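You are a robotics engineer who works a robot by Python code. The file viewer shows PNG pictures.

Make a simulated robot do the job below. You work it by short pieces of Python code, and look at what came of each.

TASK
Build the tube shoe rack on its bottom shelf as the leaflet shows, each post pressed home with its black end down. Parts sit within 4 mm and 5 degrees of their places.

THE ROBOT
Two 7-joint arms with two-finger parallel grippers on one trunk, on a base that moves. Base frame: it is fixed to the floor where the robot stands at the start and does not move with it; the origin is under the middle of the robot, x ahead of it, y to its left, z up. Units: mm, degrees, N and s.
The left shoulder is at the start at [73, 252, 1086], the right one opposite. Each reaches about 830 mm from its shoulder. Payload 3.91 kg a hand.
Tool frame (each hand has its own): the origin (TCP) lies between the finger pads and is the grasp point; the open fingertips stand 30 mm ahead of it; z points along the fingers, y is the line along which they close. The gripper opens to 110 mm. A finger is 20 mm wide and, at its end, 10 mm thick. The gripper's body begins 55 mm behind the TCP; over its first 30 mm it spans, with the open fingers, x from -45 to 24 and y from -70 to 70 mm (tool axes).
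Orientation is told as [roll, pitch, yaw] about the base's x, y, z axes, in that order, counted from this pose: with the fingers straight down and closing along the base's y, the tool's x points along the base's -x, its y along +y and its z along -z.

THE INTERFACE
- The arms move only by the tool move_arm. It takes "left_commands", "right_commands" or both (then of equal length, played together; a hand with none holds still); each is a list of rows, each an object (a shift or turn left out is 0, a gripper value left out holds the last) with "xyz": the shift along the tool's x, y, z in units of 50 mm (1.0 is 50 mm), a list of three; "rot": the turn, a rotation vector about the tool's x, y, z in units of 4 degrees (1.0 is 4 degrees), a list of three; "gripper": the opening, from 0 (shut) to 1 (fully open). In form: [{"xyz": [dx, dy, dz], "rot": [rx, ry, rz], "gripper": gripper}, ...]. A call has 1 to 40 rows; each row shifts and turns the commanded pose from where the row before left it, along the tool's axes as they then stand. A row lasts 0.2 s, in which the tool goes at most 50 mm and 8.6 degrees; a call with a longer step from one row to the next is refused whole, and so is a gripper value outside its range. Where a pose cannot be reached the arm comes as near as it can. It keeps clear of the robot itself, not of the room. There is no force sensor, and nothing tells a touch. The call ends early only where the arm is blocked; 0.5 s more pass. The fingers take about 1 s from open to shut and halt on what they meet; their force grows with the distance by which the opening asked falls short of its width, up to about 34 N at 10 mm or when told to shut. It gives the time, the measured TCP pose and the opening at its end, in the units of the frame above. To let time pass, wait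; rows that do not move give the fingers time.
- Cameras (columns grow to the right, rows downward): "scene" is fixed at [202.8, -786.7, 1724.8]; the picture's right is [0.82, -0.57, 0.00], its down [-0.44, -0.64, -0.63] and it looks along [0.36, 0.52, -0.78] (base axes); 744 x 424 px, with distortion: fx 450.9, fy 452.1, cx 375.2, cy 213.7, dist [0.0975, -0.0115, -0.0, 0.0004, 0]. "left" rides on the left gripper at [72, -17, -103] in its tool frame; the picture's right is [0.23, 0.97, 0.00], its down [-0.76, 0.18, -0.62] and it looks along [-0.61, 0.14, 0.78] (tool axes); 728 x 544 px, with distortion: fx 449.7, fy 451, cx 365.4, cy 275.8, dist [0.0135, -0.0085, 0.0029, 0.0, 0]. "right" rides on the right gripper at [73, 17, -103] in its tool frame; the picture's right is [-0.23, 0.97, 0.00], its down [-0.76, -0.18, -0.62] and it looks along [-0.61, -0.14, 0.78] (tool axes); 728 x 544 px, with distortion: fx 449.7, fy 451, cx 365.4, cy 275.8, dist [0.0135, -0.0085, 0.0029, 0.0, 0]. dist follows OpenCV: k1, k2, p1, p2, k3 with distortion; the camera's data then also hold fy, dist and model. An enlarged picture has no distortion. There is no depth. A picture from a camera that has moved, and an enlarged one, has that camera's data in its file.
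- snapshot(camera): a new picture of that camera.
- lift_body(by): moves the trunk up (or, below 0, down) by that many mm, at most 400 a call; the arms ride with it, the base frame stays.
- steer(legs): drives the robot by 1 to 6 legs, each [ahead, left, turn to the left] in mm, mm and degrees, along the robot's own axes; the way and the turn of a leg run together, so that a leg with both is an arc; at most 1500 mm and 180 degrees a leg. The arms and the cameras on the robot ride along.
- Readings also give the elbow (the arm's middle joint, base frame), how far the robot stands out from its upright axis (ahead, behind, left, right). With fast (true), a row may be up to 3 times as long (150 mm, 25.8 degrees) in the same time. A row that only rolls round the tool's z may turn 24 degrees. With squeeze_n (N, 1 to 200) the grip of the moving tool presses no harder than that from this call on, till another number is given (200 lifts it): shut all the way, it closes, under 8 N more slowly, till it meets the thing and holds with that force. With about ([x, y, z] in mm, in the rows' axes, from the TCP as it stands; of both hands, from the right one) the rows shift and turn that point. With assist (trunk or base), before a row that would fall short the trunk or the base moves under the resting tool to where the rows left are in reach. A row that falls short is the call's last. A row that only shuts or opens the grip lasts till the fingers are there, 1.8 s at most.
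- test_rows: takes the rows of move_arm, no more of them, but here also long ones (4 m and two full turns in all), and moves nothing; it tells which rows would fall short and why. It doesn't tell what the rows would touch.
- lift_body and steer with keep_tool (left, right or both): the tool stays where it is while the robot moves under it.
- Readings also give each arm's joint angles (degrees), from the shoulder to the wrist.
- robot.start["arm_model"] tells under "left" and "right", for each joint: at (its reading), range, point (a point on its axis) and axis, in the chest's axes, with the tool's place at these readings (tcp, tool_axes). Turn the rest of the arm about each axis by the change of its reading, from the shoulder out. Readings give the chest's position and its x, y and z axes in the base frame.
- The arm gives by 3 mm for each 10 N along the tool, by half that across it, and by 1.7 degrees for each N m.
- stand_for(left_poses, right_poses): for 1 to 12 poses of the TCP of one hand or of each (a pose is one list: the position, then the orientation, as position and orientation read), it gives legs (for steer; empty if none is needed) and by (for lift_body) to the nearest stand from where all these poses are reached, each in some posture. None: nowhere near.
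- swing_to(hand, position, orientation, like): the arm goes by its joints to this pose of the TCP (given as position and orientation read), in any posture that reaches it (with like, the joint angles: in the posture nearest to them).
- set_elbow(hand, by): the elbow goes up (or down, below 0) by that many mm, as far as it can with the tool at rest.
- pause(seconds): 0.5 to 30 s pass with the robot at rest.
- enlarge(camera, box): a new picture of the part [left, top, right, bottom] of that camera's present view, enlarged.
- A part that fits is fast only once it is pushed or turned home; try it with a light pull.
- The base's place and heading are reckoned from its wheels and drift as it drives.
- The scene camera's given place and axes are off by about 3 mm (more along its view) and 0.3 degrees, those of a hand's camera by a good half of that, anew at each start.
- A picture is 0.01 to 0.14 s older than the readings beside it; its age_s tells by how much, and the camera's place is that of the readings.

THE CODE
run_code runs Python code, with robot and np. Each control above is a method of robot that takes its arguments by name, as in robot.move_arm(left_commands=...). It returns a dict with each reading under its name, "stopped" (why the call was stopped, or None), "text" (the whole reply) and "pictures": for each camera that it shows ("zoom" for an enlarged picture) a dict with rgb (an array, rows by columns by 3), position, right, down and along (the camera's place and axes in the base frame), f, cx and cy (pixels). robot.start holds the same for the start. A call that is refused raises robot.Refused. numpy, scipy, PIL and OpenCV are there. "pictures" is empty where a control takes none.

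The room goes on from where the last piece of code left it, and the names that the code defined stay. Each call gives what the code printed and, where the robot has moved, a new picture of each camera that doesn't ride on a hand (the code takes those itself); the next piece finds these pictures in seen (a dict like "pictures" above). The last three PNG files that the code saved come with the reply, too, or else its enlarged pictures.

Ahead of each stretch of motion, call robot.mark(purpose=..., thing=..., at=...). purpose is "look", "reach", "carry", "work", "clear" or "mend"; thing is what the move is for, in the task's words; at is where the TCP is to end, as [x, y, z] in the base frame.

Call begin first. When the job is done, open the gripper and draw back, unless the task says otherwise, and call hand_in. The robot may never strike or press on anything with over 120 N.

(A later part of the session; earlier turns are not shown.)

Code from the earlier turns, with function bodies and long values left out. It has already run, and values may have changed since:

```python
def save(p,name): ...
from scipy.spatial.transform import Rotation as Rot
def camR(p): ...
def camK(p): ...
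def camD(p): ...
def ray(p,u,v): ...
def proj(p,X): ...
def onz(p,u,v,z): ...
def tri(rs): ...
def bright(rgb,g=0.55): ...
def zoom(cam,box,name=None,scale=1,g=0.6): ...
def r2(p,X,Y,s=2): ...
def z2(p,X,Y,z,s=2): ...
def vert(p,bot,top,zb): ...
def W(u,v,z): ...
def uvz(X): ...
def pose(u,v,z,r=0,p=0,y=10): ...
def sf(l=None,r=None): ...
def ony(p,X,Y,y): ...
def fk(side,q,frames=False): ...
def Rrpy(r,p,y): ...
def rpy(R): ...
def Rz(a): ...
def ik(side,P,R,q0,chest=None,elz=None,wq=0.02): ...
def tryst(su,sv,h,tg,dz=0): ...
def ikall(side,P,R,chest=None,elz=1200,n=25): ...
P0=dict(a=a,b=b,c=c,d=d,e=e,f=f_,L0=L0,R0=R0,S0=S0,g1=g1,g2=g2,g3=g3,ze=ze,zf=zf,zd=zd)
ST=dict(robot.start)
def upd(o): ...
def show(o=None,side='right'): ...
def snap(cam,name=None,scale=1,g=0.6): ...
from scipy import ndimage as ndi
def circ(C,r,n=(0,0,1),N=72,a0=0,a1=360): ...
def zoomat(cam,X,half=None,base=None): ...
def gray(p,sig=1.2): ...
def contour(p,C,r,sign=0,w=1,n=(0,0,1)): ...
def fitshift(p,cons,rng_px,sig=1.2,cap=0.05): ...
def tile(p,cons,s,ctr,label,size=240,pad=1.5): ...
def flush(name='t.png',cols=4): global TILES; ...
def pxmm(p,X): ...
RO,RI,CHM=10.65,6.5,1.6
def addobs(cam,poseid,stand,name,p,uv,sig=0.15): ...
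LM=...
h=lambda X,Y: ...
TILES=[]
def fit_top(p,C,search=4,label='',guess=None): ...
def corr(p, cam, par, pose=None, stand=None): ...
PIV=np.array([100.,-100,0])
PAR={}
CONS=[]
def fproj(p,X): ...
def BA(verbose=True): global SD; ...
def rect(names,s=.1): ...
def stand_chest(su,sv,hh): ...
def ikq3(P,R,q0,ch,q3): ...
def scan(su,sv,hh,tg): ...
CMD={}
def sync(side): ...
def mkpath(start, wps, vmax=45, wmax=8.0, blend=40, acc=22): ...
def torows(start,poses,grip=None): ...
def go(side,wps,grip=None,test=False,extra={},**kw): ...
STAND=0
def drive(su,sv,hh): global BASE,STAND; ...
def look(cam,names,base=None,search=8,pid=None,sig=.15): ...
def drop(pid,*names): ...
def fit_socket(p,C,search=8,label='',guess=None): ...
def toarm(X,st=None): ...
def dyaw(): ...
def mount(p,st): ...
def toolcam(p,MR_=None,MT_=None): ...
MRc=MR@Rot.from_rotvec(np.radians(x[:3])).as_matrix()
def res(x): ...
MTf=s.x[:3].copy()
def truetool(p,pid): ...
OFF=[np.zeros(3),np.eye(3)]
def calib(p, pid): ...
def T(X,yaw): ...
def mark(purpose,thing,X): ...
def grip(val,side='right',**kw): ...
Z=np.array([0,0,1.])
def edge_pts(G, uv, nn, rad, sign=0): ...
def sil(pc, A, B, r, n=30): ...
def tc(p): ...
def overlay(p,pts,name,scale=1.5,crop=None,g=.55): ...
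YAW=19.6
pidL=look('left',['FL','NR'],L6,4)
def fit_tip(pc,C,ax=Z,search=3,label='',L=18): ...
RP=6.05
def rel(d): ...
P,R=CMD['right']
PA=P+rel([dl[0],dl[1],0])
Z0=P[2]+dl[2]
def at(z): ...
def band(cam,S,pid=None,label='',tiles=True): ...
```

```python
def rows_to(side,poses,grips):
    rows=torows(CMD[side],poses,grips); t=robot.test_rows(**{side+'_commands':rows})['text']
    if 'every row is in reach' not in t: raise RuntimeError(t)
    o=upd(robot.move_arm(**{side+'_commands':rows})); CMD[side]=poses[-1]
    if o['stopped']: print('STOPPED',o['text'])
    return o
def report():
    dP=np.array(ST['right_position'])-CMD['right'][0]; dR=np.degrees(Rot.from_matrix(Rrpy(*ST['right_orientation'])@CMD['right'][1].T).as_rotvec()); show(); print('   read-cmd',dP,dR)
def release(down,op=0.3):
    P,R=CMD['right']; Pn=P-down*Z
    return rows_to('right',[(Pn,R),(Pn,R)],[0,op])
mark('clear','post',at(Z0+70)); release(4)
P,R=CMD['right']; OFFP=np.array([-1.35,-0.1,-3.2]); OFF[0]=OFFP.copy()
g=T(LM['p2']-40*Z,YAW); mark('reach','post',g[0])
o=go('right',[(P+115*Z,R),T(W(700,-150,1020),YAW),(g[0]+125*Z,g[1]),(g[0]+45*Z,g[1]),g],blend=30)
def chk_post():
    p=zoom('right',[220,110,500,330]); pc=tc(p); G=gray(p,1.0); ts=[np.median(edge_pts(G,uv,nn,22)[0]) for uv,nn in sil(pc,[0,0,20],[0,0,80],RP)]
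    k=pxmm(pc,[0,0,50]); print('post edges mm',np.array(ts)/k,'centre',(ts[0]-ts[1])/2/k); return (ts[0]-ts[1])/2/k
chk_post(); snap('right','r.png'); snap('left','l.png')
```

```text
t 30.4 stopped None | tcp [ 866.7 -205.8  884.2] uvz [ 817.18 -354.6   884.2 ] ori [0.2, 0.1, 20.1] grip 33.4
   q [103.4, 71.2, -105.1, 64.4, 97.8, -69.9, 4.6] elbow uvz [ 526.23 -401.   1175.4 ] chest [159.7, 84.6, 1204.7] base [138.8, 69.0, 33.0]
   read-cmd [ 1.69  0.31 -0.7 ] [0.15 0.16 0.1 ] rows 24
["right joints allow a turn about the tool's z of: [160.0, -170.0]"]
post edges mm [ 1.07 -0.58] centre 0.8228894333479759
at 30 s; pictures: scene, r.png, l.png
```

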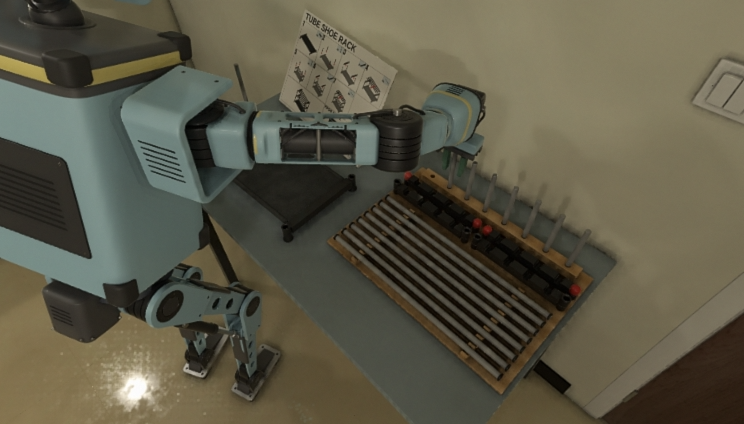

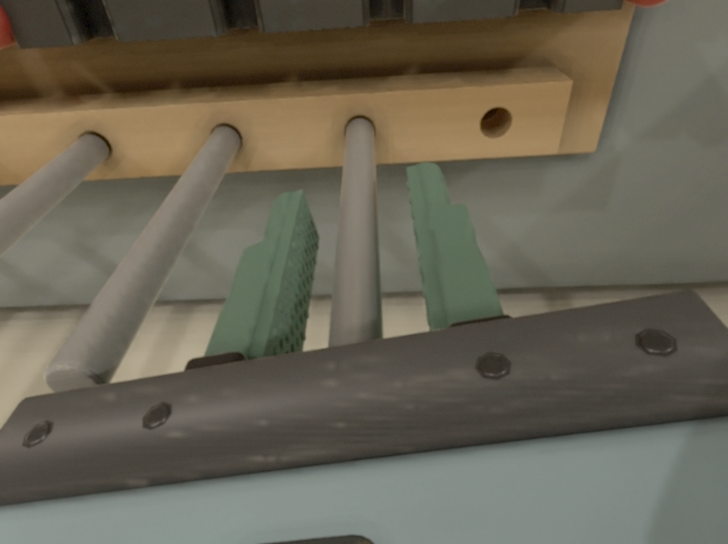

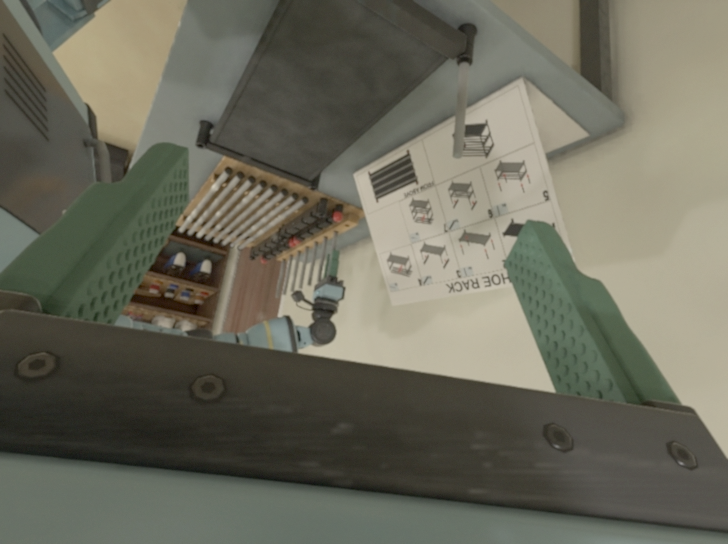

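```python
SK={n:LM[n].copy() for n in('NR','FR','FL','NL')}
def meas(cam,X,kind,pid=None,search=4,label='',base=None):
    base=base or snap(cam); p=zoomat(cam,X,base=corr(base,cam,PAR,pid,STAND)); pc=corr(p,cam,PAR,pid,STAND)
    uv={'s':fit_socket,'t':fit_top}[kind](pc,X,search,label); return pc,uv,p
for n in('NR','FR'):
    pc,uv,_=meas('scene',SK[n],'s',label=n); print(n,onz(pc,*uv,SK[n][2])-SK[n])
r1=meas('scene',SK['FL']+140*Z,'t',label='FLtop'); r2_=meas('left',SK['FL']+140*Z,'t',pidL,label='FLtop')
X,er=tri([ray(r1[0],*r1[1]),ray(r2_[0],*r2_[1])]); print('FL top',X-SK['FL'],er)
band('left',SK['FL'],pidL,'rest'); TILES.pop()
flush()
grip(0)
mark('carry','post',T(SK['NL']+100*Z,YAW)[0])
P,R=CMD['right']; OFF[0]=np.array([-1.0,0,-3.6])
o=go('right',[(P+95*Z,R),T(W(640,-130,985),YAW),T(SK['NL']+175*Z+W(25,-35,0),YAW),T(SK['NL']+152*Z,YAW)],blend=40)
R7=snap('right','r.png');L7=snap('left','l.png')
```

```text
NR [-0.27  0.78 -0.  ]
FR [-0.43  0.86  0.  ]
FL top [ -0.94   1.   140.32] [0.637294364547899, 0.6372943645481088]
rest left band above rim 5.5 shift mm [ 0.85 -0.38] q 1.61
grip 11.3 pos-cmd [-0.01  0.01 -0.1 ] None
t 36.0 stopped None | tcp [322.2 379.2 959.6] uvz [383.71 316.82 959.6 ] ori [0.0, 0.1, 20.0] grip 11.3
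   q [111.2, -14.0, -99.1, 89.5, 91.3, -80.7, 116.0] elbow uvz [ 536.5    56.39 1199.  ] chest [161.7, 86.2, 1203.9] base [138.8, 69.0, 33.0]
   read-cmd [0.55 2.22 1.45] [-0.03  0.09 -0.  ] rows 22
["right joints allow a turn about the tool's z of: [50.0, -280.0]"]
at 36 s; pictures: scene, t.png, r.png, l.png
```

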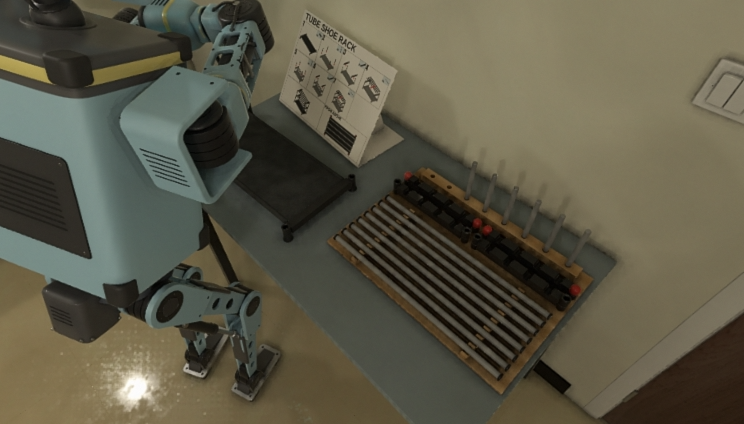

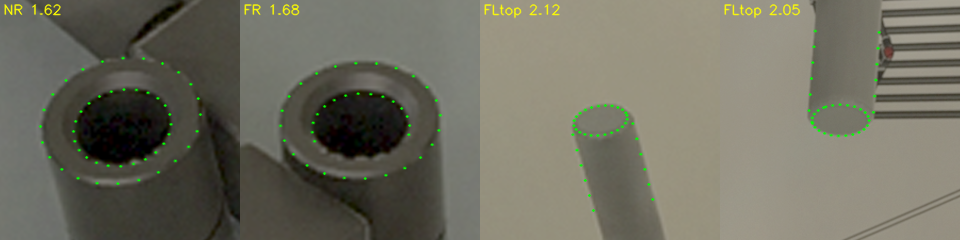

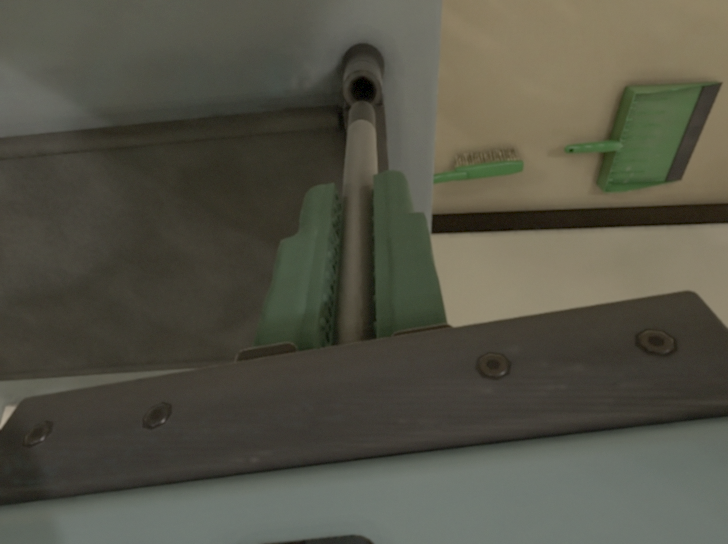

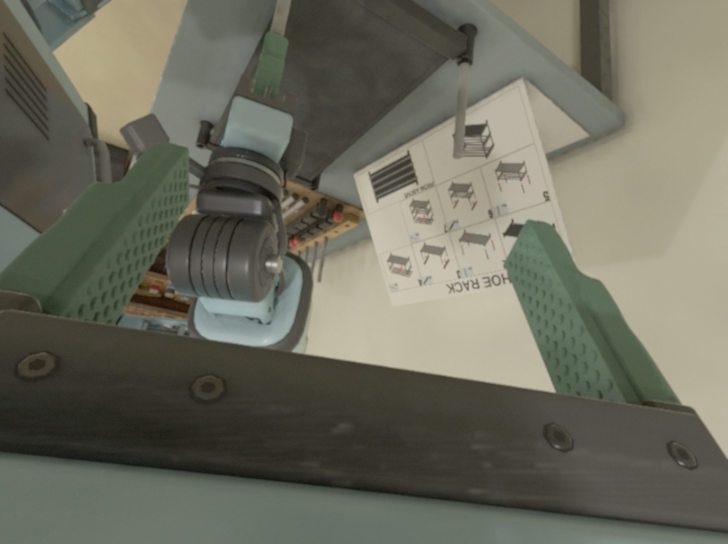

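```python
for n,dv in dict(NR=[-.27,.8,0],FR=[-.43,.85,0],FL=[-.8,.9,0],NL=[-.65,.8,0]).items(): SK[n]=SK[n]+dv
def tcam(p):
    # right camera placed by the commanded pose (in the true frame)
    Pa=CMD['right'][0]-OFF[0]; x=PAR.get(('stand',STAND),np.zeros(3)); P=Rz(x[2])@(Pa-PIV)+PIV+[x[0],x[1],0]; R=Rz(x[2])@CMD['right'][1]
    Rc=R@MRc; q=dict(p); q.update(position=P+R@MTf,right=Rc[:,0],down=Rc[:,1],along=Rc[:,2]); return q,P,R
def align_post(S,zt=119.9):
    base=snap('right'); bc,P,R=tcam(base); tip=P+R@[0,0,zt]
    p=zoomat('right',tip-8*Z,base=bc); pc=tcam(p)[0]
    Sx=onz(pc,*fit_socket(pc,S,5,'socket'),S[2]); Tp=onz(pc,*fit_tip(pc,tip,search=4,label='tip'),tip[2])
    print('socket vs map',Sx-S,'tip in tool',R.T@(Tp-P),'socket-tip',Sx-Tp); return Sx-Tp
dl=align_post(SK['NL']); flush()
```

```text
socket vs map [-0.47 -1.24  0.  ] tip in tool [  0.13  -0.35 119.9 ] socket-tip [ -1.12  -0.06 -32.1 ]
at 36 s; pictures: t.png
```

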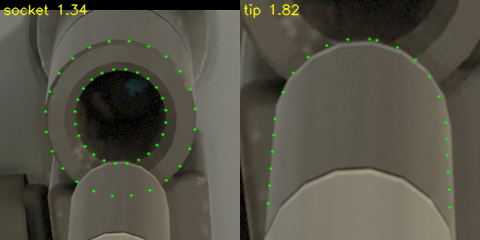

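```python
def band2(S,label='',cam='right',pid=None):
    base=snap(cam); p=zoomat(cam,S+3*Z,base=corr(base,cam,PAR,pid,STAND)); pc=corr(p,cam,PAR,pid,STAND)
    w=pc['position']-S; w[2]=0; w/=np.linalg.norm(w); rad=circ(S,1)[1]; m=rad@w>-.35
    cons=[]
    for r,sg,wt in((RO,0,.7),(8.1,1,1.)):
        uv,nn,_,_=contour(pc,S,r); cons.append((uv[m],nn[m],sg,wt))
    s,q=fitshift(pc,cons,5*pxmm(pc,S)); G=gray(pc,1.0); m2=rad@w>.7
    hs=np.arange(-3,30,.1); pr=[ndi.map_coordinates(G,(proj(pc,circ(S+hh*Z,RP)[0][m2])+s).T[::-1],order=1,mode='nearest').mean() for hh in hs]
    hb=hs[np.argmax(np.gradient(pr))]; uv,nn,_,_=contour(pc,S+hb*Z,RP); c0=proj(pc,S)[0]
    tile(pc,cons+[(uv[m2],nn[m2],0,1)],s,c0+s,f'{label} h={hb:.1f}',pad=1.6); print(label,'band above rim',round(hb,1),'q',round(q,2)); return hb
def insert_post(S,dl):
    global PA,Z0
    P,R=CMD['right']; PA=P+rel([dl[0],dl[1],0]); Z0=P[2]+dl[2]
    mark('work','post',at(Z0-20))
    poses=[(at(Z0+z),R) for z in(20,10,3,-4,-11,-17,-22,-27,-30)]
    rows_to('right',poses,None); report(); hb=band2(S,'pressed')
    if hb>7: print('NOT HOME'); return False
    rows_to('right',[(at(Z0+z),R) for z in(-23,-17)],None); report(); h2=band2(S,'pulled')
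    return abs(h2-hb)<1.5
print(insert_post(SK['NL'],dl)); flush()
```

```text
t 38.1 stopped None | tcp [319.1 377.6 906.7] uvz [380.37 315.79 906.7 ] ori [0.0, -0.1, 20.2] grip 11.3
   q [107.2, -15.3, -104.5, 87.5, 87.5, -76.4, 116.1] elbow uvz [ 531.79   56.72 1170.5 ] chest [161.2, 85.1, 1202.1] base [138.8, 69.0, 33.0]
   read-cmd [-1.42  0.69 10.65] [ 0.03 -0.09  0.2 ]
pressed band above rim 4.6 q 1.26
t 39.0 stopped None | tcp [320.4 378.6 908. ] uvz [381.83 316.55 908.  ] ori [-0.1, 0.0, 20.2] grip 11.3
   q [107.3, -15.0, -104.1, 88.0, 87.5, -76.6, 116.2] elbow uvz [ 531.71   58.56 1169.6 ] chest [163.1, 88.3, 1201.7] base [138.8, 69.0, 33.0]
   read-cmd [-0.12  1.69 -1.05] [-0.09 -0.03  0.2 ]
pulled band above rim 4.7 q 1.27
True
at 39 s; pictures: scene, t.png
```

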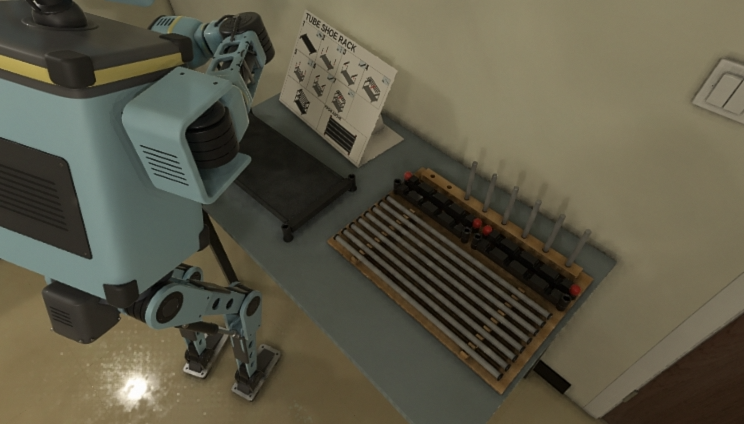

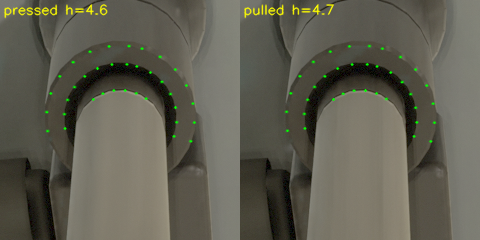

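```python
mark('clear','post',at(Z0+80)); release(3)
P,R=CMD['right']; mark('reach','post',LM['p8']-40*Z)
o=go('right',[(P+130*Z,R),T(W(640,-100,1050),YAW),T(W(775,-360,1045),YAW)],blend=45)
for n in('NR','FR'):
    pc,uv,_=meas('scene',SK[n],'s',label=n); print(n,onz(pc,*uv,SK[n][2])-SK[n])
for n in('NL','FL'):
    pc,uv,_=meas('left',SK[n]+140*Z,'t',pidL,label=n+'top'); print(n,'left cam',onz(pc,*uv,SK[n][2]+140)-SK[n])
def drive(su,sv,hh):
    global STAND
    x=PAR.get(('stand',STAND),np.zeros(3)).copy()
    c=toarm(W(*stand_chest(su,sv,hh)[0])); H=hh+10.1+dyaw(); b=np.array(ST['robot x, y, heading'],float)
    th=H-b[2]; th=0 if abs(th)<1.5 else th
    dl=Rz(-b[2]-th/2)@(c-[b[0],b[1],0]); dl=dl/np.sinc(th/360)
    o=upd(robot.steer(legs=[[float(dl[0]),float(dl[1]),float(th)]])); STAND+=1; PAR[('stand',STAND)]=x
    b2=np.array(o['robot x, y, heading'],float)
    print('want',c[:2],H,'got',b2,'stopped',o['stopped'])
    ex=[l for l in o['text'].split('\n') if l.split(':')[0] not in robot.start]
    if ex: print(ex)
    Q=Rz(b2[2]-b[2])
    for s_ in('left','right'):
        P,R=CMD[s_]; CMD[s_]=(Q@(P-[b[0],b[1],0])+[b2[0],b2[1],0],Q@R)
    OFF[0]=Q@OFF[0]; report(); return o
o=drive(250,-530,22)
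R8=snap('right','r.png');L8=snap('left','l.png'); flush()
```

```text
t 44.8 stopped None | tcp [ 828.4 -213.1 1039.7] uvz [ 778.19 -355.07 1039.7 ] ori [0.2, 0.1, 20.3] grip 33.6
   q [117.0, 81.9, -92.1, 80.7, 90.4, -95.0, 11.3] elbow uvz [ 480.61 -440.41 1204.7 ] chest [161.7, 87.9, 1204.0] base [138.8, 69.0, 33.0]
   read-cmd [ 0.59  0.5  -1.7 ] [0.15 0.16 0.3 ] rows 23
["right joints allow a turn about the tool's z of: [160.0, -180.0]"]
NR [-0.26 -0.19 -0.  ]
FR [-5.84 -0.35  0.  ]
NL left cam [ -1.04  -1.44 140.  ]
FL left cam [  0.47  -0.47 140.  ]
want [ 167.68 -289.72] 32.50182242409603 got [ 171.1 -283.2   32.9] stopped None
t 48.5 stopped None | tcp [ 857.5 -567.4 1042.5] uvz [ 744.71 -708.98 1042.5 ] ori [0.1, 0.0, 20.2] grip 33.6
   q [117.1, 82.0, -92.1, 80.8, 90.3, -95.0, 11.4] elbow uvz [ 448.88 -796.46 1204.7 ] chest [189.3, -269.8, 1202.6] base [171.1, -283.2, 32.9]
   read-cmd [-2.12 -0.39  1.1 ] [0.09 0.03 0.3 ]
at 49 s; pictures: scene, r.png, l.png, t.png
```

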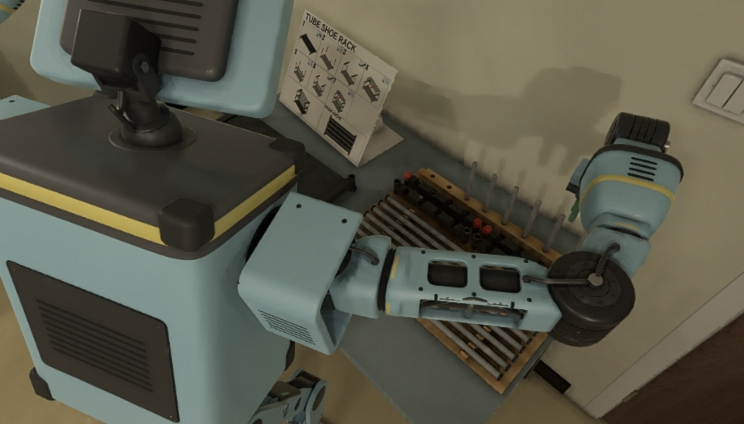

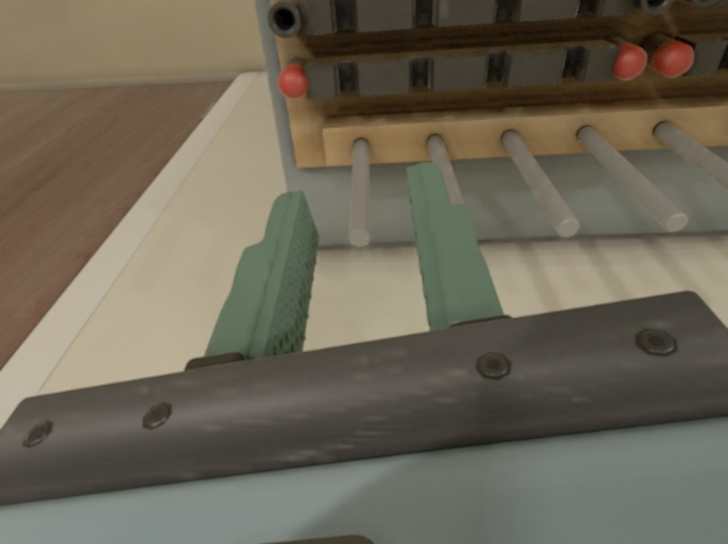

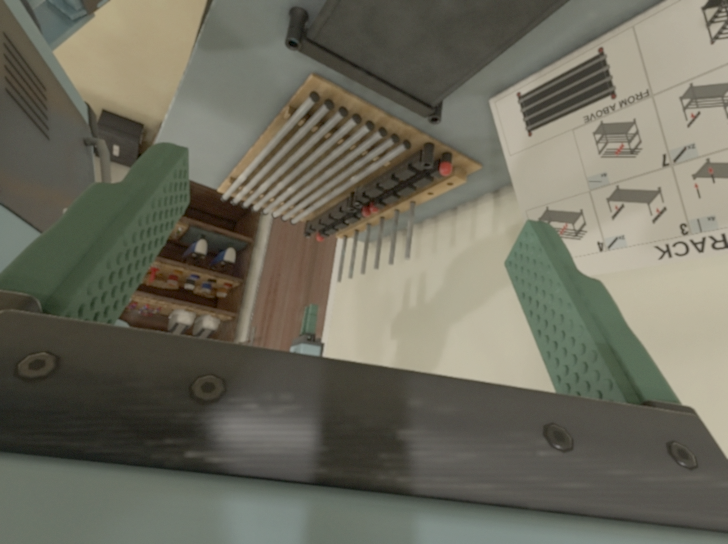

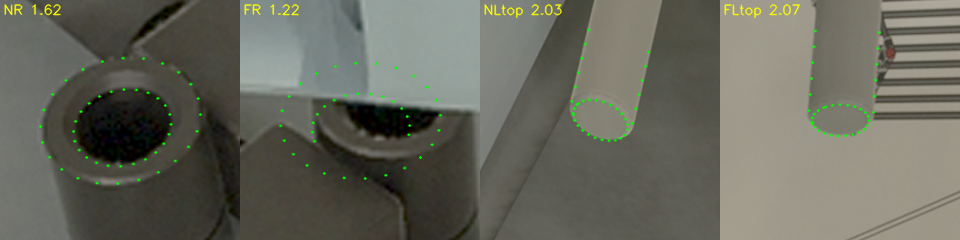

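```python
pidR=look('right',['p8','p6','p5','rb1'],R8,9); pidL=look('left',['p3','p4','p8'],L8,9)
LM['NRb']=SK['NR'].copy();LM['FRb']=SK['FR'].copy()
look('left',['NRb','FRb'],L8,9,pid=pidL); look('scene',['FRb'],None,3)
CONS.append(lambda lm:[(lm['NRb'][2]-lm['NR'][2])/.1,(lm['FRb'][2]-lm['NR'][2])/.1,(np.linalg.norm(lm['NRb']-lm['FRb'])-240)/.1]+list((lm['NRb']-lm['NR']-[-.53,.6,0])[:2]/.2))
flush(cols=5); BA(); calib(R8,pidR); print(LM['NRb']-SK['NR'],LM['FRb']-SK['FR'])
```

```text
chi2 87.0 dof 140 bad [('S', 'p3', array([ 0.13, -0.56]))]
('cam', 'scene') [-0.13  0.14  0.28  2.63  0.74 -0.2 ] [0.04 0.05 0.05 1.21 1.2  0.87]
('cam', 'left') [-0.08  0.05  0.09  0.98 -2.16  0.36] [0.04 0.05 0.05 0.71 0.87 0.64]
('cam', 'right') [ 0.03 -0.01  0.03  0.96  0.82 -1.87] [0.09 0.07 0.06 0.78 0.85 0.8 ]
('stand', 1) [-1.74 -0.18 -0.39] [0.68 0.75 0.07]
('stand', 2) [ 0.01  0.84 -0.36] [0.7  0.93 0.07]
offset cmd-true [ 1.49  1.65 -2.22] [-0.1  -0.1  -0.25] true uvz [ 741.52 -713.66 1043.62] rpy [ 0.13  0.06 19.79]
[-0.12 -0.35  0.09] [-0.06  0.2   0.08]
at 49 s; pictures: t.png
```

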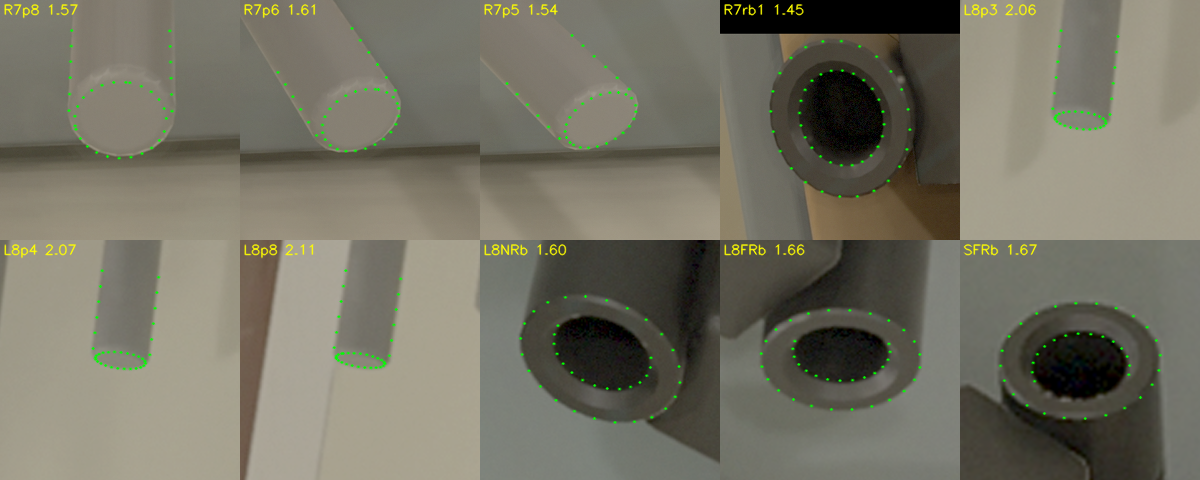

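```python
SK['NR']=LM['NRb'].copy();SK['FR']=LM['FRb'].copy()
RB1=corr(zoom('right',[260,0,500,180],'z1.png',2,.45),'right',PAR,pidR,STAND)
RB2=corr(zoom('right',[480,0,720,180],None),'right',PAR,pidR,STAND)
g=T(LM['p8']-40*Z,YAW); mark('reach','post',g[0])
o=go('right',[(g[0]+110*Z,g[1]),(g[0]+45*Z,g[1]),g],blend=30,vmax=35)
cc=chk_post()
if abs(cc)<2:
    grip(0); P,R=CMD['right']; mark('carry','post',T(SK['FR']+100*Z,YAW)[0])
    o=go('right',[(P+95*Z+W(-5,0,0),R),T(W(680,-600,985),YAW),T(SK['FR']+175*Z+W(0,-35,0),YAW),T(SK['FR']+152*Z,YAW)],blend=35)
    dl=align_post(SK['FR']); flush()
```

```text
t 50.4 stopped None | tcp [ 929.2 -559.3  884.8] uvz [ 816.72 -713.58  884.8 ] ori [0.1, 0.1, 20.2] grip 33.6
   q [97.4, 63.7, -95.5, 48.9, 97.1, -73.9, -3.0] elbow uvz [ 519.54 -723.12 1156.2 ] chest [190.1, -268.7, 1205.1] base [171.1, -283.3, 32.9]
   read-cmd [-1.18  0.6  -1.32] [0.06 0.13 0.24] rows 7
["right joints allow a turn about the tool's z of: [170.0, -170.0]"]
post edges mm [ 2.04 -1.42] centre 1.7299380132883586
grip 11.5 pos-cmd [-1.18  0.4  -1.32] None
t 55.2 stopped None | tcp [651.5 -30.1 961.2] uvz [ 636.13 -143.88  961.2 ] ori [0.1, 0.0, 20.2] grip 11.4
   q [107.4, 14.6, -93.9, 76.6, 88.5, -84.8, 74.7] elbow uvz [ 581.03 -446.92 1179.5 ] chest [189.3, -267.9, 1202.4] base [171.1, -283.3, 32.9]
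   read-cmd [-5.2  -0.89  1.62] [0.09 0.03 0.24] rows 19
["right joints allow a turn about the tool's z of: [90.0, -240.0]"]
socket vs map [2.8  0.51 0.  ] tip in tool [  1.82  -0.28 119.9 ] socket-tip [  4.42   1.38 -32.1 ]
at 55 s; pictures: scene, z1.png, t.png
```

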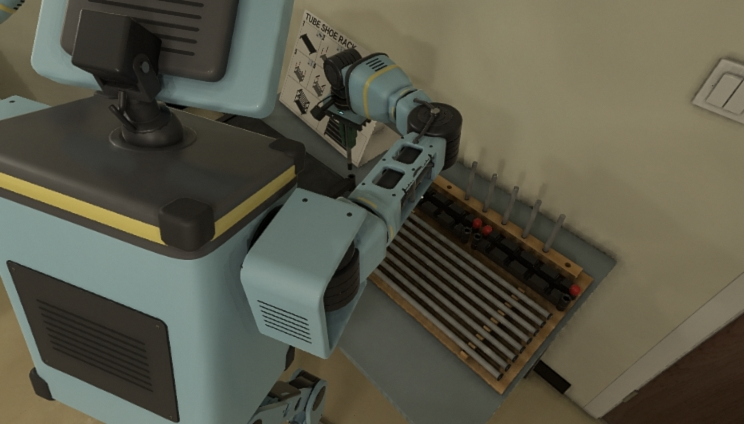

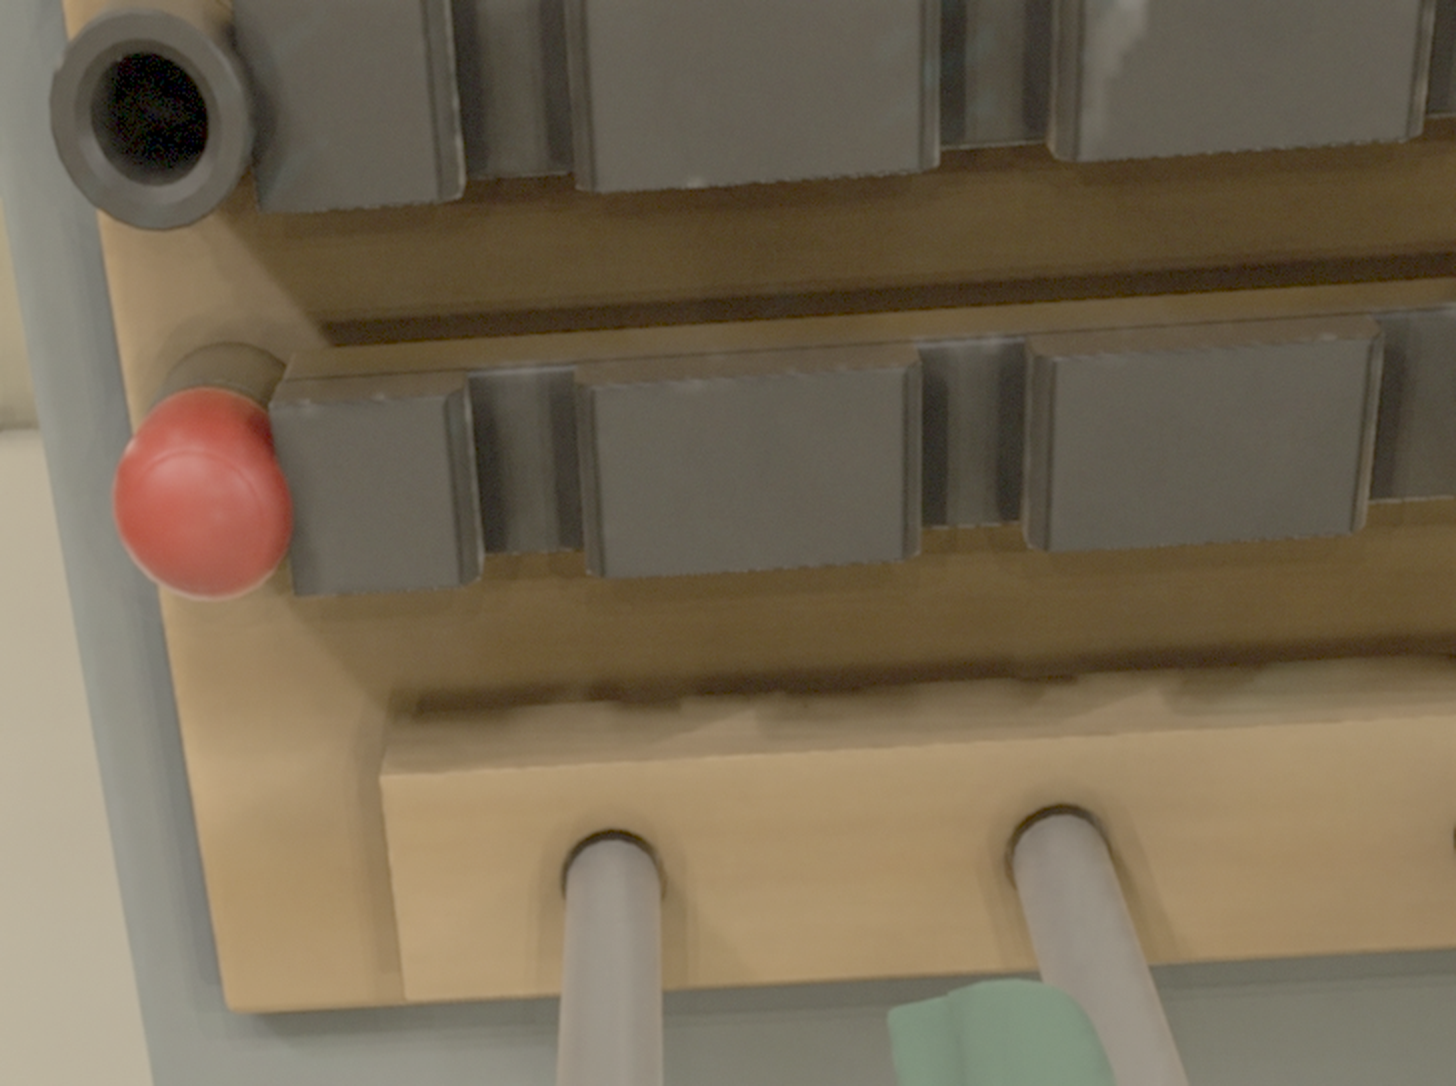

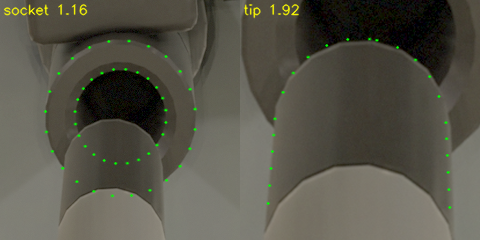

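```python
def align2(S,zt=119.9,pidL_=None):
    base=snap('right'); bc,P,R=tcam(base); tip=P+R@[0,0,zt]
    p=zoomat('right',tip-8*Z,base=bc); pc=tcam(p)[0]
    us=fit_socket(pc,S,6,'socket'); ut=fit_tip(pc,tip,search=5,label='tip')
    pc['position']=pc['position']+S-onz(pc,*us,S[2]); r1=ray(pc,*ut); X1=onz(pc,*ut,tip[2])
    base=snap('left'); p=zoomat('left',S+15*Z,base=corr(base,'left',PAR,pidL,STAND)); pl=corr(p,'left',PAR,pidL,STAND)
    us=fit_socket(pl,S,5,'L socket'); o_,d_=ray(pl,*us); e_=S-o_; pl['position']=pl['position']+e_-d_*(e_@d_)
    ut=fit_tip(pl,X1,search=5,label='L tip'); X,er=tri([r1,ray(pl,*ut)])
    print('one cam',S-X1,'two cams',S-X,'err',np.array(er)); return S-X
dl=align2(SK['FR']); flush()
```

```text
one cam [  4.41   1.38 -32.1 ] two cams [  4.55   1.21 -33.39] err [0.34 0.34]
at 55 s; pictures: t.png
```

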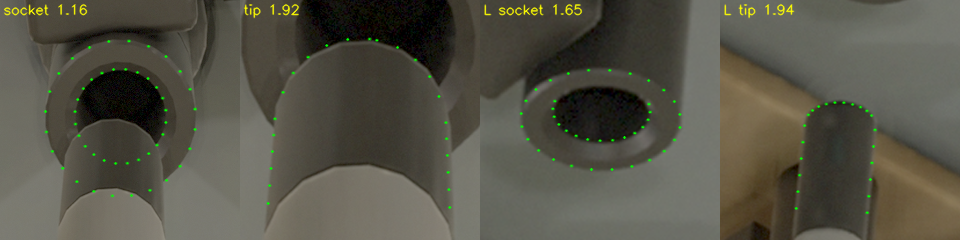

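```python
_,Pt,_=tcam(R8)
CMD['right']=(Pt-[2.8,.5,-1.0],Rrpy(.08,.03,19.83)); OFF[0]=np.zeros(3)
def totrue(X):
    x=PAR.get(('stand',STAND),np.zeros(3)); return Rz(x[2])@(np.array(X,float)-PIV)+PIV+[x[0],x[1],0]
def readtrue(side='right'): return totrue(ST[side+'_position']),Rz(-dyaw())@Rrpy(*ST[side+'_orientation'])
CMD['left']=readtrue('left')
def T(X,yaw): return (np.array(X,float),Rrpy(0,0,yaw))
def rel(d): return np.array(d,float)
def tcam(p):
    P,R=CMD['right']; Rc=R@MRc; q=dict(p); q.update(position=P+R@MTf,right=Rc[:,0],down=Rc[:,1],along=Rc[:,2]); return q,P,R
def report(side='right'):
    P,R=readtrue(side); s=ST
    print('t',s['t'],'uvz',uvz(CMD[side][0]),'grip',s[side+'_grip_width'],'read-cmd',P-CMD[side][0],np.degrees(Rot.from_matrix(R@CMD[side][1].T).as_rotvec()),'q',np.round(s[side+'_joint angles']),'elbow',np.round(uvz(s[side+'_elbow'])),'chest z',s['chest position'][2])
def go(side,wps,grip=None,test=False,**kw):
    poses=mkpath(CMD[side],wps,**kw)
    if test: print(len(poses),robot.test_rows(**{side+'_commands':torows(CMD[side],poses,grip)})['text']); return
    o=rows_to(side,poses,grip); report(side); return o
def grip(val,side='right',**kw):
    o=upd(robot.move_arm(**{side+'_commands':[{'gripper':float(val)}]},**kw)); report(side); return o
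def calib(p,pid,w=.7):
    P,R=truetool(p,pid); rv=Rot.from_matrix(R@CMD['right'][1].T).as_rotvec(); print('calib shift',P-CMD['right'][0],np.degrees(rv))
    CMD['right']=(P,Rot.from_rotvec(w*rv).as_matrix()@CMD['right'][1])
def drive(su,sv,hh):
    global STAND
    x=PAR.get(('stand',STAND),np.zeros(3)).copy()
    c=toarm(W(*stand_chest(su,sv,hh)[0])); H=hh+10.1+dyaw(); b=np.array(ST['robot x, y, heading'],float)
    th=H-b[2]; th=0 if abs(th)<1.5 else th
    dl=Rz(-b[2]-th/2)@(c-[b[0],b[1],0]); dl=dl/np.sinc(th/360)
    o=upd(robot.steer(legs=[[float(dl[0]),float(dl[1]),float(th)]])); STAND+=1; PAR[('stand',STAND)]=x
    b2=np.array(o['robot x, y, heading'],float); print('want',c[:2],H,'got',b2,'stopped',o['stopped'])
    ex=[l for l in o['text'].split('\n') if l.split(':')[0] not in robot.start]
    if ex: print(ex)
    Q=Rz(b2[2]-b[2])
    for s_ in('left','right'):
        P,R=CMD[s_]; CMD[s_]=(Q@(P-totrue([b[0],b[1],0]))+totrue([b2[0],b2[1],0]),Q@R)
    report(); return o
YAW=19.8
print(insert_post(SK['FR'],dl)); band2(SK['FR'],'left','left',pidL); flush()
```

```text
t 57.1 uvz [ 641.45 -147.57  899.41] grip 11.4 read-cmd [-0.65  1.74  7.69] [-0.1   0.04  0.01] q [103.  13. -96.  72.  86. -80.  72.] elbow [ 574. -438. 1152.] chest z 1202.9
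pressed band above rim 4.6 q 1.3
t 58.0 uvz [ 641.45 -147.57  912.41] grip 11.4 read-cmd [-0.15  1.74 -3.31] [-0.1   0.04  0.11] q [103.  13. -96.  73.  86. -80.  73.] elbow [ 576. -439. 1153.] chest z 1202.3
pulled band above rim 4.7 q 1.34
True
left band above rim 5.4 q 1.64
at 58 s; pictures: scene, t.png
```

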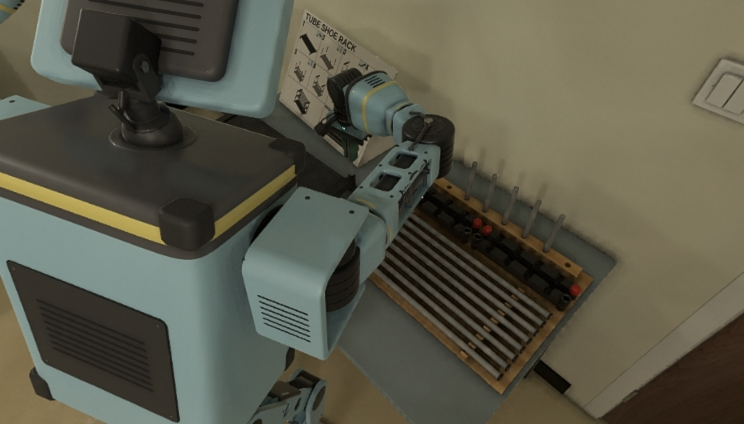

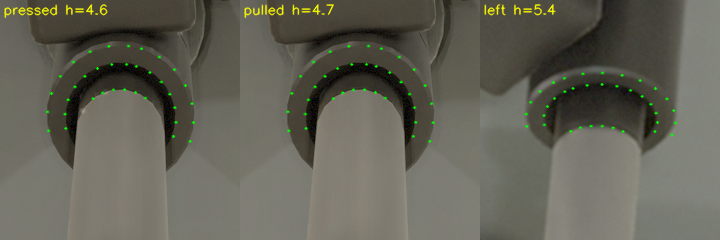

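```python
mark('clear','post',at(Z0+80)); release(3)
P,R=CMD['right']; g=T(LM['p7']-40*Z,YAW); mark('reach','post',g[0])
o=go('right',[(P+118*Z,R),(g[0]+135*Z,g[1]),(g[0]+45*Z,g[1]),g],blend=30)
cc=chk_post()
pc,uv,_=meas('left',SK['NR'],'s',pidL,label='NR'); print('NR',onz(pc,*uv,SK['NR'][2])-SK['NR'])
pc,uv,_=meas('left',SK['FR']+140*Z,'t',pidL,label='FRtop'); print('FRtop',onz(pc,*uv,SK['FR'][2]+140)-SK['FR'])
if abs(cc)<2:
    grip(0); P,R=CMD['right']; mark('carry','post',SK['NR']+100*Z)
    o=go('right',[(P+95*Z+W(-5,0,0),R),T(W(640,-520,985),YAW),T(SK['NR']+175*Z+W(25,-35,0),YAW),T(SK['NR']+152*Z,YAW)],blend=35)
    dl=align2(SK['NR'])
flush(cols=6)
```

```text
t 63.4 uvz [ 812.55 -659.35  888.31] grip 33.5 read-cmd [-1.3   3.47 -3.11] [-0.09 -0.03  0.14] q [ 98.  63. -94.  58.  93. -75.   8.] elbow [ 523. -711. 1155.] chest z 1202.3
post edges mm [ 2.36 -2.04] centre 2.1974888276906177
NR [ 1.56 -0.04  0.  ]
FRtop [  2.8   -0.11 140.  ]
at 63 s; pictures: scene, t.png
```

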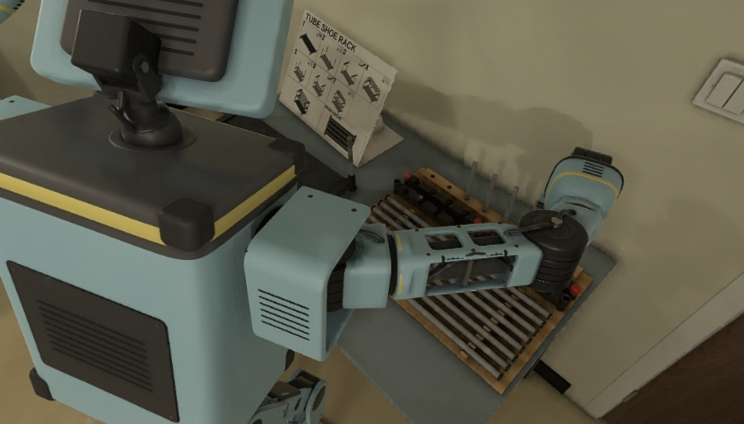

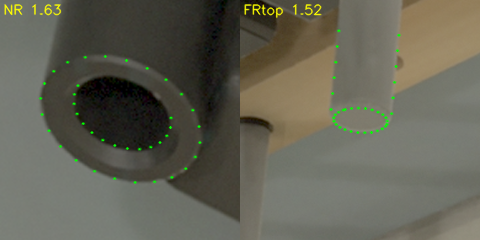

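```python
def centre_and_grip(cc):
    P,R=CMD['right']; CMD['right']=(P+cc*R[:,1],R)   # the hand is really this far to the side
    rows_to('right',[(P,R),(P,R)],[.25,0]); report()
centre_and_grip(cc)
P,R=CMD['right']; mark('carry','post',SK['NR']+100*Z)
o=go('right',[(P+95*Z+W(-5,0,0),R),T(W(640,-520,985),YAW),T(SK['NR']+175*Z+W(25,-35,0),YAW),T(SK['NR']+152*Z,YAW)],blend=35)
dl=align2(SK['NR']); flush()
```

```text
t 64.0 uvz [ 812.55 -659.35  888.31] grip 11.4 read-cmd [ 0.29  0.86 -3.11] [0.   0.   0.14] q [ 98.  63. -94.  58.  93. -75.   7.] elbow [ 522. -716. 1156.] chest z 1202.3
t 68.2 uvz [ 399.73 -156.3   961.81] grip 11.3 read-cmd [ 0.46 -1.89 -2.11] [-0.13  0.06  0.04] q [106.   9. -94. 115.  84. -87. 119.] elbow [ 567. -413. 1168.] chest z 1202.0
one cam [  1.16   3.64 -32.1 ] two cams [  0.9    3.59 -32.31] err [0.32 0.32]
at 68 s; pictures: scene, t.png
```

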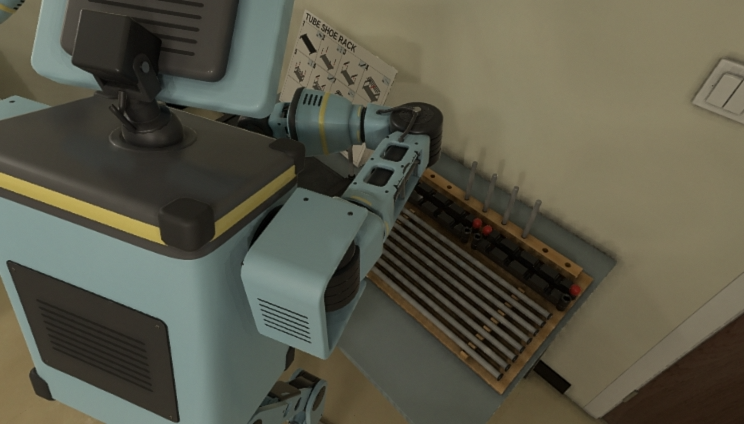

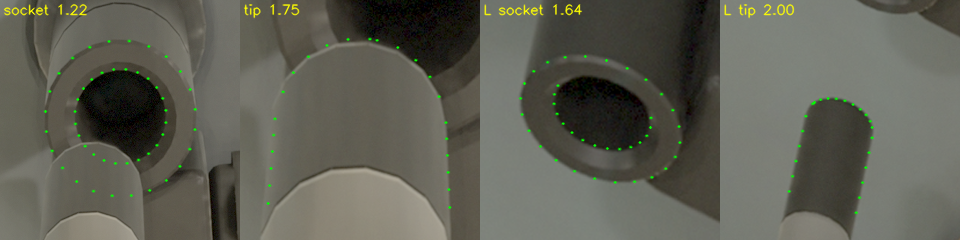

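```python
def insert_post(S,dl):
    global PA,Z0
    P,R=CMD['right']; PA=P+rel([dl[0],dl[1],0]); Z0=P[2]+dl[2]
    mark('work','post',at(Z0-20))
    rows_to('right',[(at(Z0+z),R) for z in(21,11,4,-2,-8)],None); report(); hb=band2(S,'entered')
    if hb>20.5: print('NOT ENTERED'); return False
    rows_to('right',[(at(Z0+z),R) for z in(-16,-22,-27,-30)],None); report(); hb=band2(S,'pressed')
    if hb>7: print('NOT HOME'); return False
    rows_to('right',[(at(Z0+z),R) for z in(-23,-17)],None); report(); h2=band2(S,'pulled')
    return abs(h2-hb)<1.5
print(insert_post(SK['NR'],dl)); band2(SK['NR'],'left','left',pidL); flush()
```

```text
t 69.7 uvz [ 401.24 -152.93  921.49] grip 11.3 read-cmd [ 1.18 -1.99 -1.39] [0.09 0.03 0.14] q [102.   9. -98. 113.  79. -85. 118.] elbow [ 566. -415. 1143.] chest z 1202.0
entered band above rim 18.5 q 1.28
t 70.8 uvz [ 401.24 -152.93  899.49] grip 11.3 read-cmd [ 0.57 -3.19  8.01] [ 0.16 -0.15  0.14] q [ 101.    8. -100.  112.   78.  -83.  117.] elbow [ 564. -415. 1137.] chest z 1204.2
pressed band above rim 5.2 q 1.06
t 71.6 uvz [ 401.24 -152.93  912.49] grip 11.3 read-cmd [ 0.17 -2.99 -2.19] [-0.13  0.06  0.14] q [101.   8. -99. 112.  78. -84. 118.] elbow [ 565. -413. 1137.] chest z 1202.8
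pulled band above rim 5.6 q 1.25
True
left band above rim 5.4 q 1.52
at 72 s; pictures: scene, t.png
```

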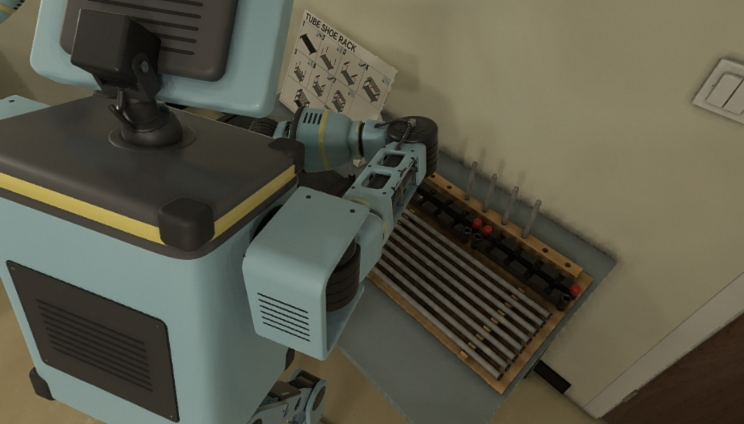

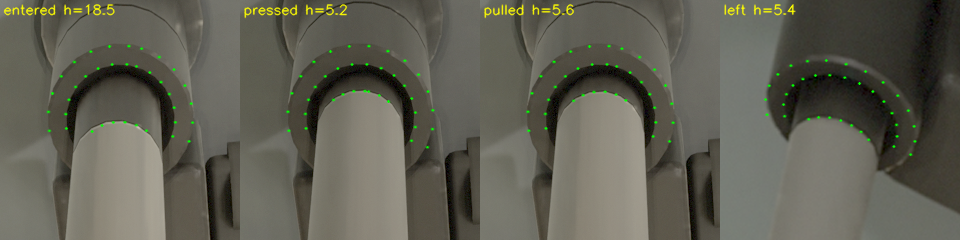

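```python
G3=corr(P0['g3'],'scene',PAR);G2=corr(P0['g2'],'scene',PAR);G1=corr(P0['g1'],'scene',PAR)
def frame(a,b):
    c=(a+b)/2; ex=(a-b);ex[2]=0;ex/=np.linalg.norm(ex); return c,np.array([ex,np.cross(Z,ex),Z])
cb,Fb=frame(LM['rb0'],LM['rb1']); ca,Fa=frame(LM['ra0'],LM['ra1']); print(uvz(ca),uvz(cb),Fa[0],Fb[0])
for zz in(803,805,807,809):
    print(zz,[np.round(Fb@(z2(G3,u,v,zz)-cb),1) for u,v in[(540,289),(711,404),(654,476),(487,353)]])
# from the right camera: far edge corners of the plain rail, and the red rail's corners
for zz in(805,807):
    print(zz,[np.round(Fb@(z2(RB1,u,v,zz)-cb),1) for u,v in[(259,211),(448,200),(465,197),(576,188),(596,192),(921,172),(939,168),(1055,158),(1077,162),(1405,140),(1422,135)]])
    print('red',[np.round(Fb@(z2(RB1,u,v,zz)-cb),1) for u,v in[(271,406),(295,595),(1050,362),(1050,551),(1360,340),(1348,534)]])
def onplane(p,X,Y,c,n):
    o_,d_=r2(p,X,Y); return o_+d_*((c-o_)@n)/(d_@n)
for w in(-11,11):
    print(w,[np.round(Fb@(onplane(G3,u,v,cb+w*Fb[1],Fb[1])-cb),1) for u,v in[(654,476),(650,512),(706,552),(724,533),(793,667),(810,631),(836,598)]])
# tube ends
B_=corr(P0['b'],'scene',PAR); C_=corr(P0['c'],'left',PAR,'L0',0)
for u,v,u2,v2 in[(880,711,271,454),(1388,318,431,1000),(1319,371,411,936)]:
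    X,er=tri([r2(B_,u,v),r2(C_,u2,v2)]); print(uvz(X),er)
```

```text
[ 714.19 -373.43  812.49] [ 716.13 -643.49  812.48] [-0.17  0.99  0.  ] [-0.17  0.99  0.  ]
803 [array([-34.3, -10.9,  -9.5]), array([-71.7, -11.8,  -9.5]), array([-72.5,   9.6,  -9.5]), array([-34.9,   8.8,  -9.5])]
805 [array([-34.6,  -9.5,  -7.5]), array([-72. , -10.4,  -7.5]), array([-72.7,  11. ,  -7.5]), array([-35.2,  10.2,  -7.5])]
807 [array([-34.9,  -8. ,  -5.5]), array([-72.2,  -8.9,  -5.5]), array([-72.9,  12.4,  -5.5]), array([-35.5,  11.6,  -5.5])]
809 [array([-35.1,  -6.6,  -3.5]), array([-72.4,  -7.5,  -3.5]), array([-73.1,  13.8,  -3.5]), array([-35.8,  13. ,  -3.5])]
805 [array([-110.4,  -10.5,   -7.5]), array([-89. , -10.6,  -7.5]), array([-87.1, -10.4,  -7.5]), array([-74.5, -10.2,  -7.5]), array([-72.3, -10.7,  -7.5]), array([-35.9, -10.8,  -7.5]), array([-33.9, -10.5,  -7.5]), array([-21. , -10.2,  -7.5]), array([-18.5, -10.8,  -7.5]), array([ 17.8, -10.6,  -7.5]), array([ 19.6, -10.2,  -7.5])]
red [array([-111.9,  -31. ,   -7.5]), array([-112. ,  -52.6,   -7.5]), array([-20.8, -31.3,  -7.5]), array([-20. , -52.6,  -7.5]), array([ 15. , -31. ,  -7.5]), array([ 15.9, -52.6,  -7.5])]
807 [array([-110.1,  -10.1,   -5.5]), array([-88.9, -10.2,  -5.5]), array([-86.9, -10. ,  -5.5]), array([-74.5,  -9.8,  -5.5]), array([-72.3, -10.4,  -5.5]), array([-36.1, -10.4,  -5.5]), array([-34.1, -10.1,  -5.5]), array([-21.3,  -9.9,  -5.5]), array([-18.8, -10.4,  -5.5]), array([ 17.3, -10.3,  -5.5]), array([19.1, -9.9, -5.5])]
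red [array([-111.6,  -30.5,   -5.5]), array([-111.7,  -52. ,   -5.5]), array([-21. , -30.8,  -5.5]), array([-20.2, -52. ,  -5.5]), array([ 14.5, -30.5,  -5.5]), array([ 15.4, -52. ,  -5.5])]
-11 [array([-69.3, -11. , -39. ]), array([-72. , -11. , -49.9]), array([-84.6, -11. , -49.9]), array([-85.6, -11. , -41. ]), array([-109.1,  -11. ,  -64.8]), array([-108.2,  -11. ,  -51.3]), array([-108.9,  -11. ,  -37. ])]
11 [array([-72.7,  11. ,  -7.5]), array([-75.2,  11. , -18. ]), array([-87.4,  11. , -18. ]), array([-88.5,  11. ,  -9.4]), array([-111.1,   11. ,  -32.4]), array([-110.2,   11. ,  -19.3]), array([-111. ,   11. ,   -5.6])]
[ 479.89 -257.01  786.23] [0.032157178285843094, 0.03215717828600897]
[ 668.65 -257.52  786.58] [0.004407283293547178, 0.0044072832936519375]
[ 641.2  -257.63  786.95] [0.04832265139139588, 0.048322651391433644]
at 72 s; pictures: none, as the robot has not moved
```

```python
mark('clear','post',at(Z0+80)); release(3)
P,R=CMD['right']; CMD['right']=(P+[0,-1.5,0],R); P=CMD['right'][0]
yb=np.degrees(np.arctan2(Fb[0,1],Fb[0,0]))-180; print(yb)
gb=np.array([cb[0],cb[1],808.]); mark('reach','side rail',gb)
o=go('right',[(P+118*Z,R),T(W(560,-400,1030),-30),T(gb+150*Z+W(-15,15,0),yb),T(gb+75*Z,yb)],blend=35)
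R9=snap('right','r.png',1.5,.5); L9=snap('left','l.png')
```

```text
-80.06862288488553
t 76.5 uvz [ 716.13 -643.49  883.  ] grip 33.6 read-cmd [ 3.07 -0.46  0.1 ] [-0.08 -0.12  0.21] q [ 95.  78. -94.  89.  87. -72. 124.] elbow [ 466. -781. 1171.] chest z 1205.2
at 76 s; pictures: scene, r.png, l.png
```

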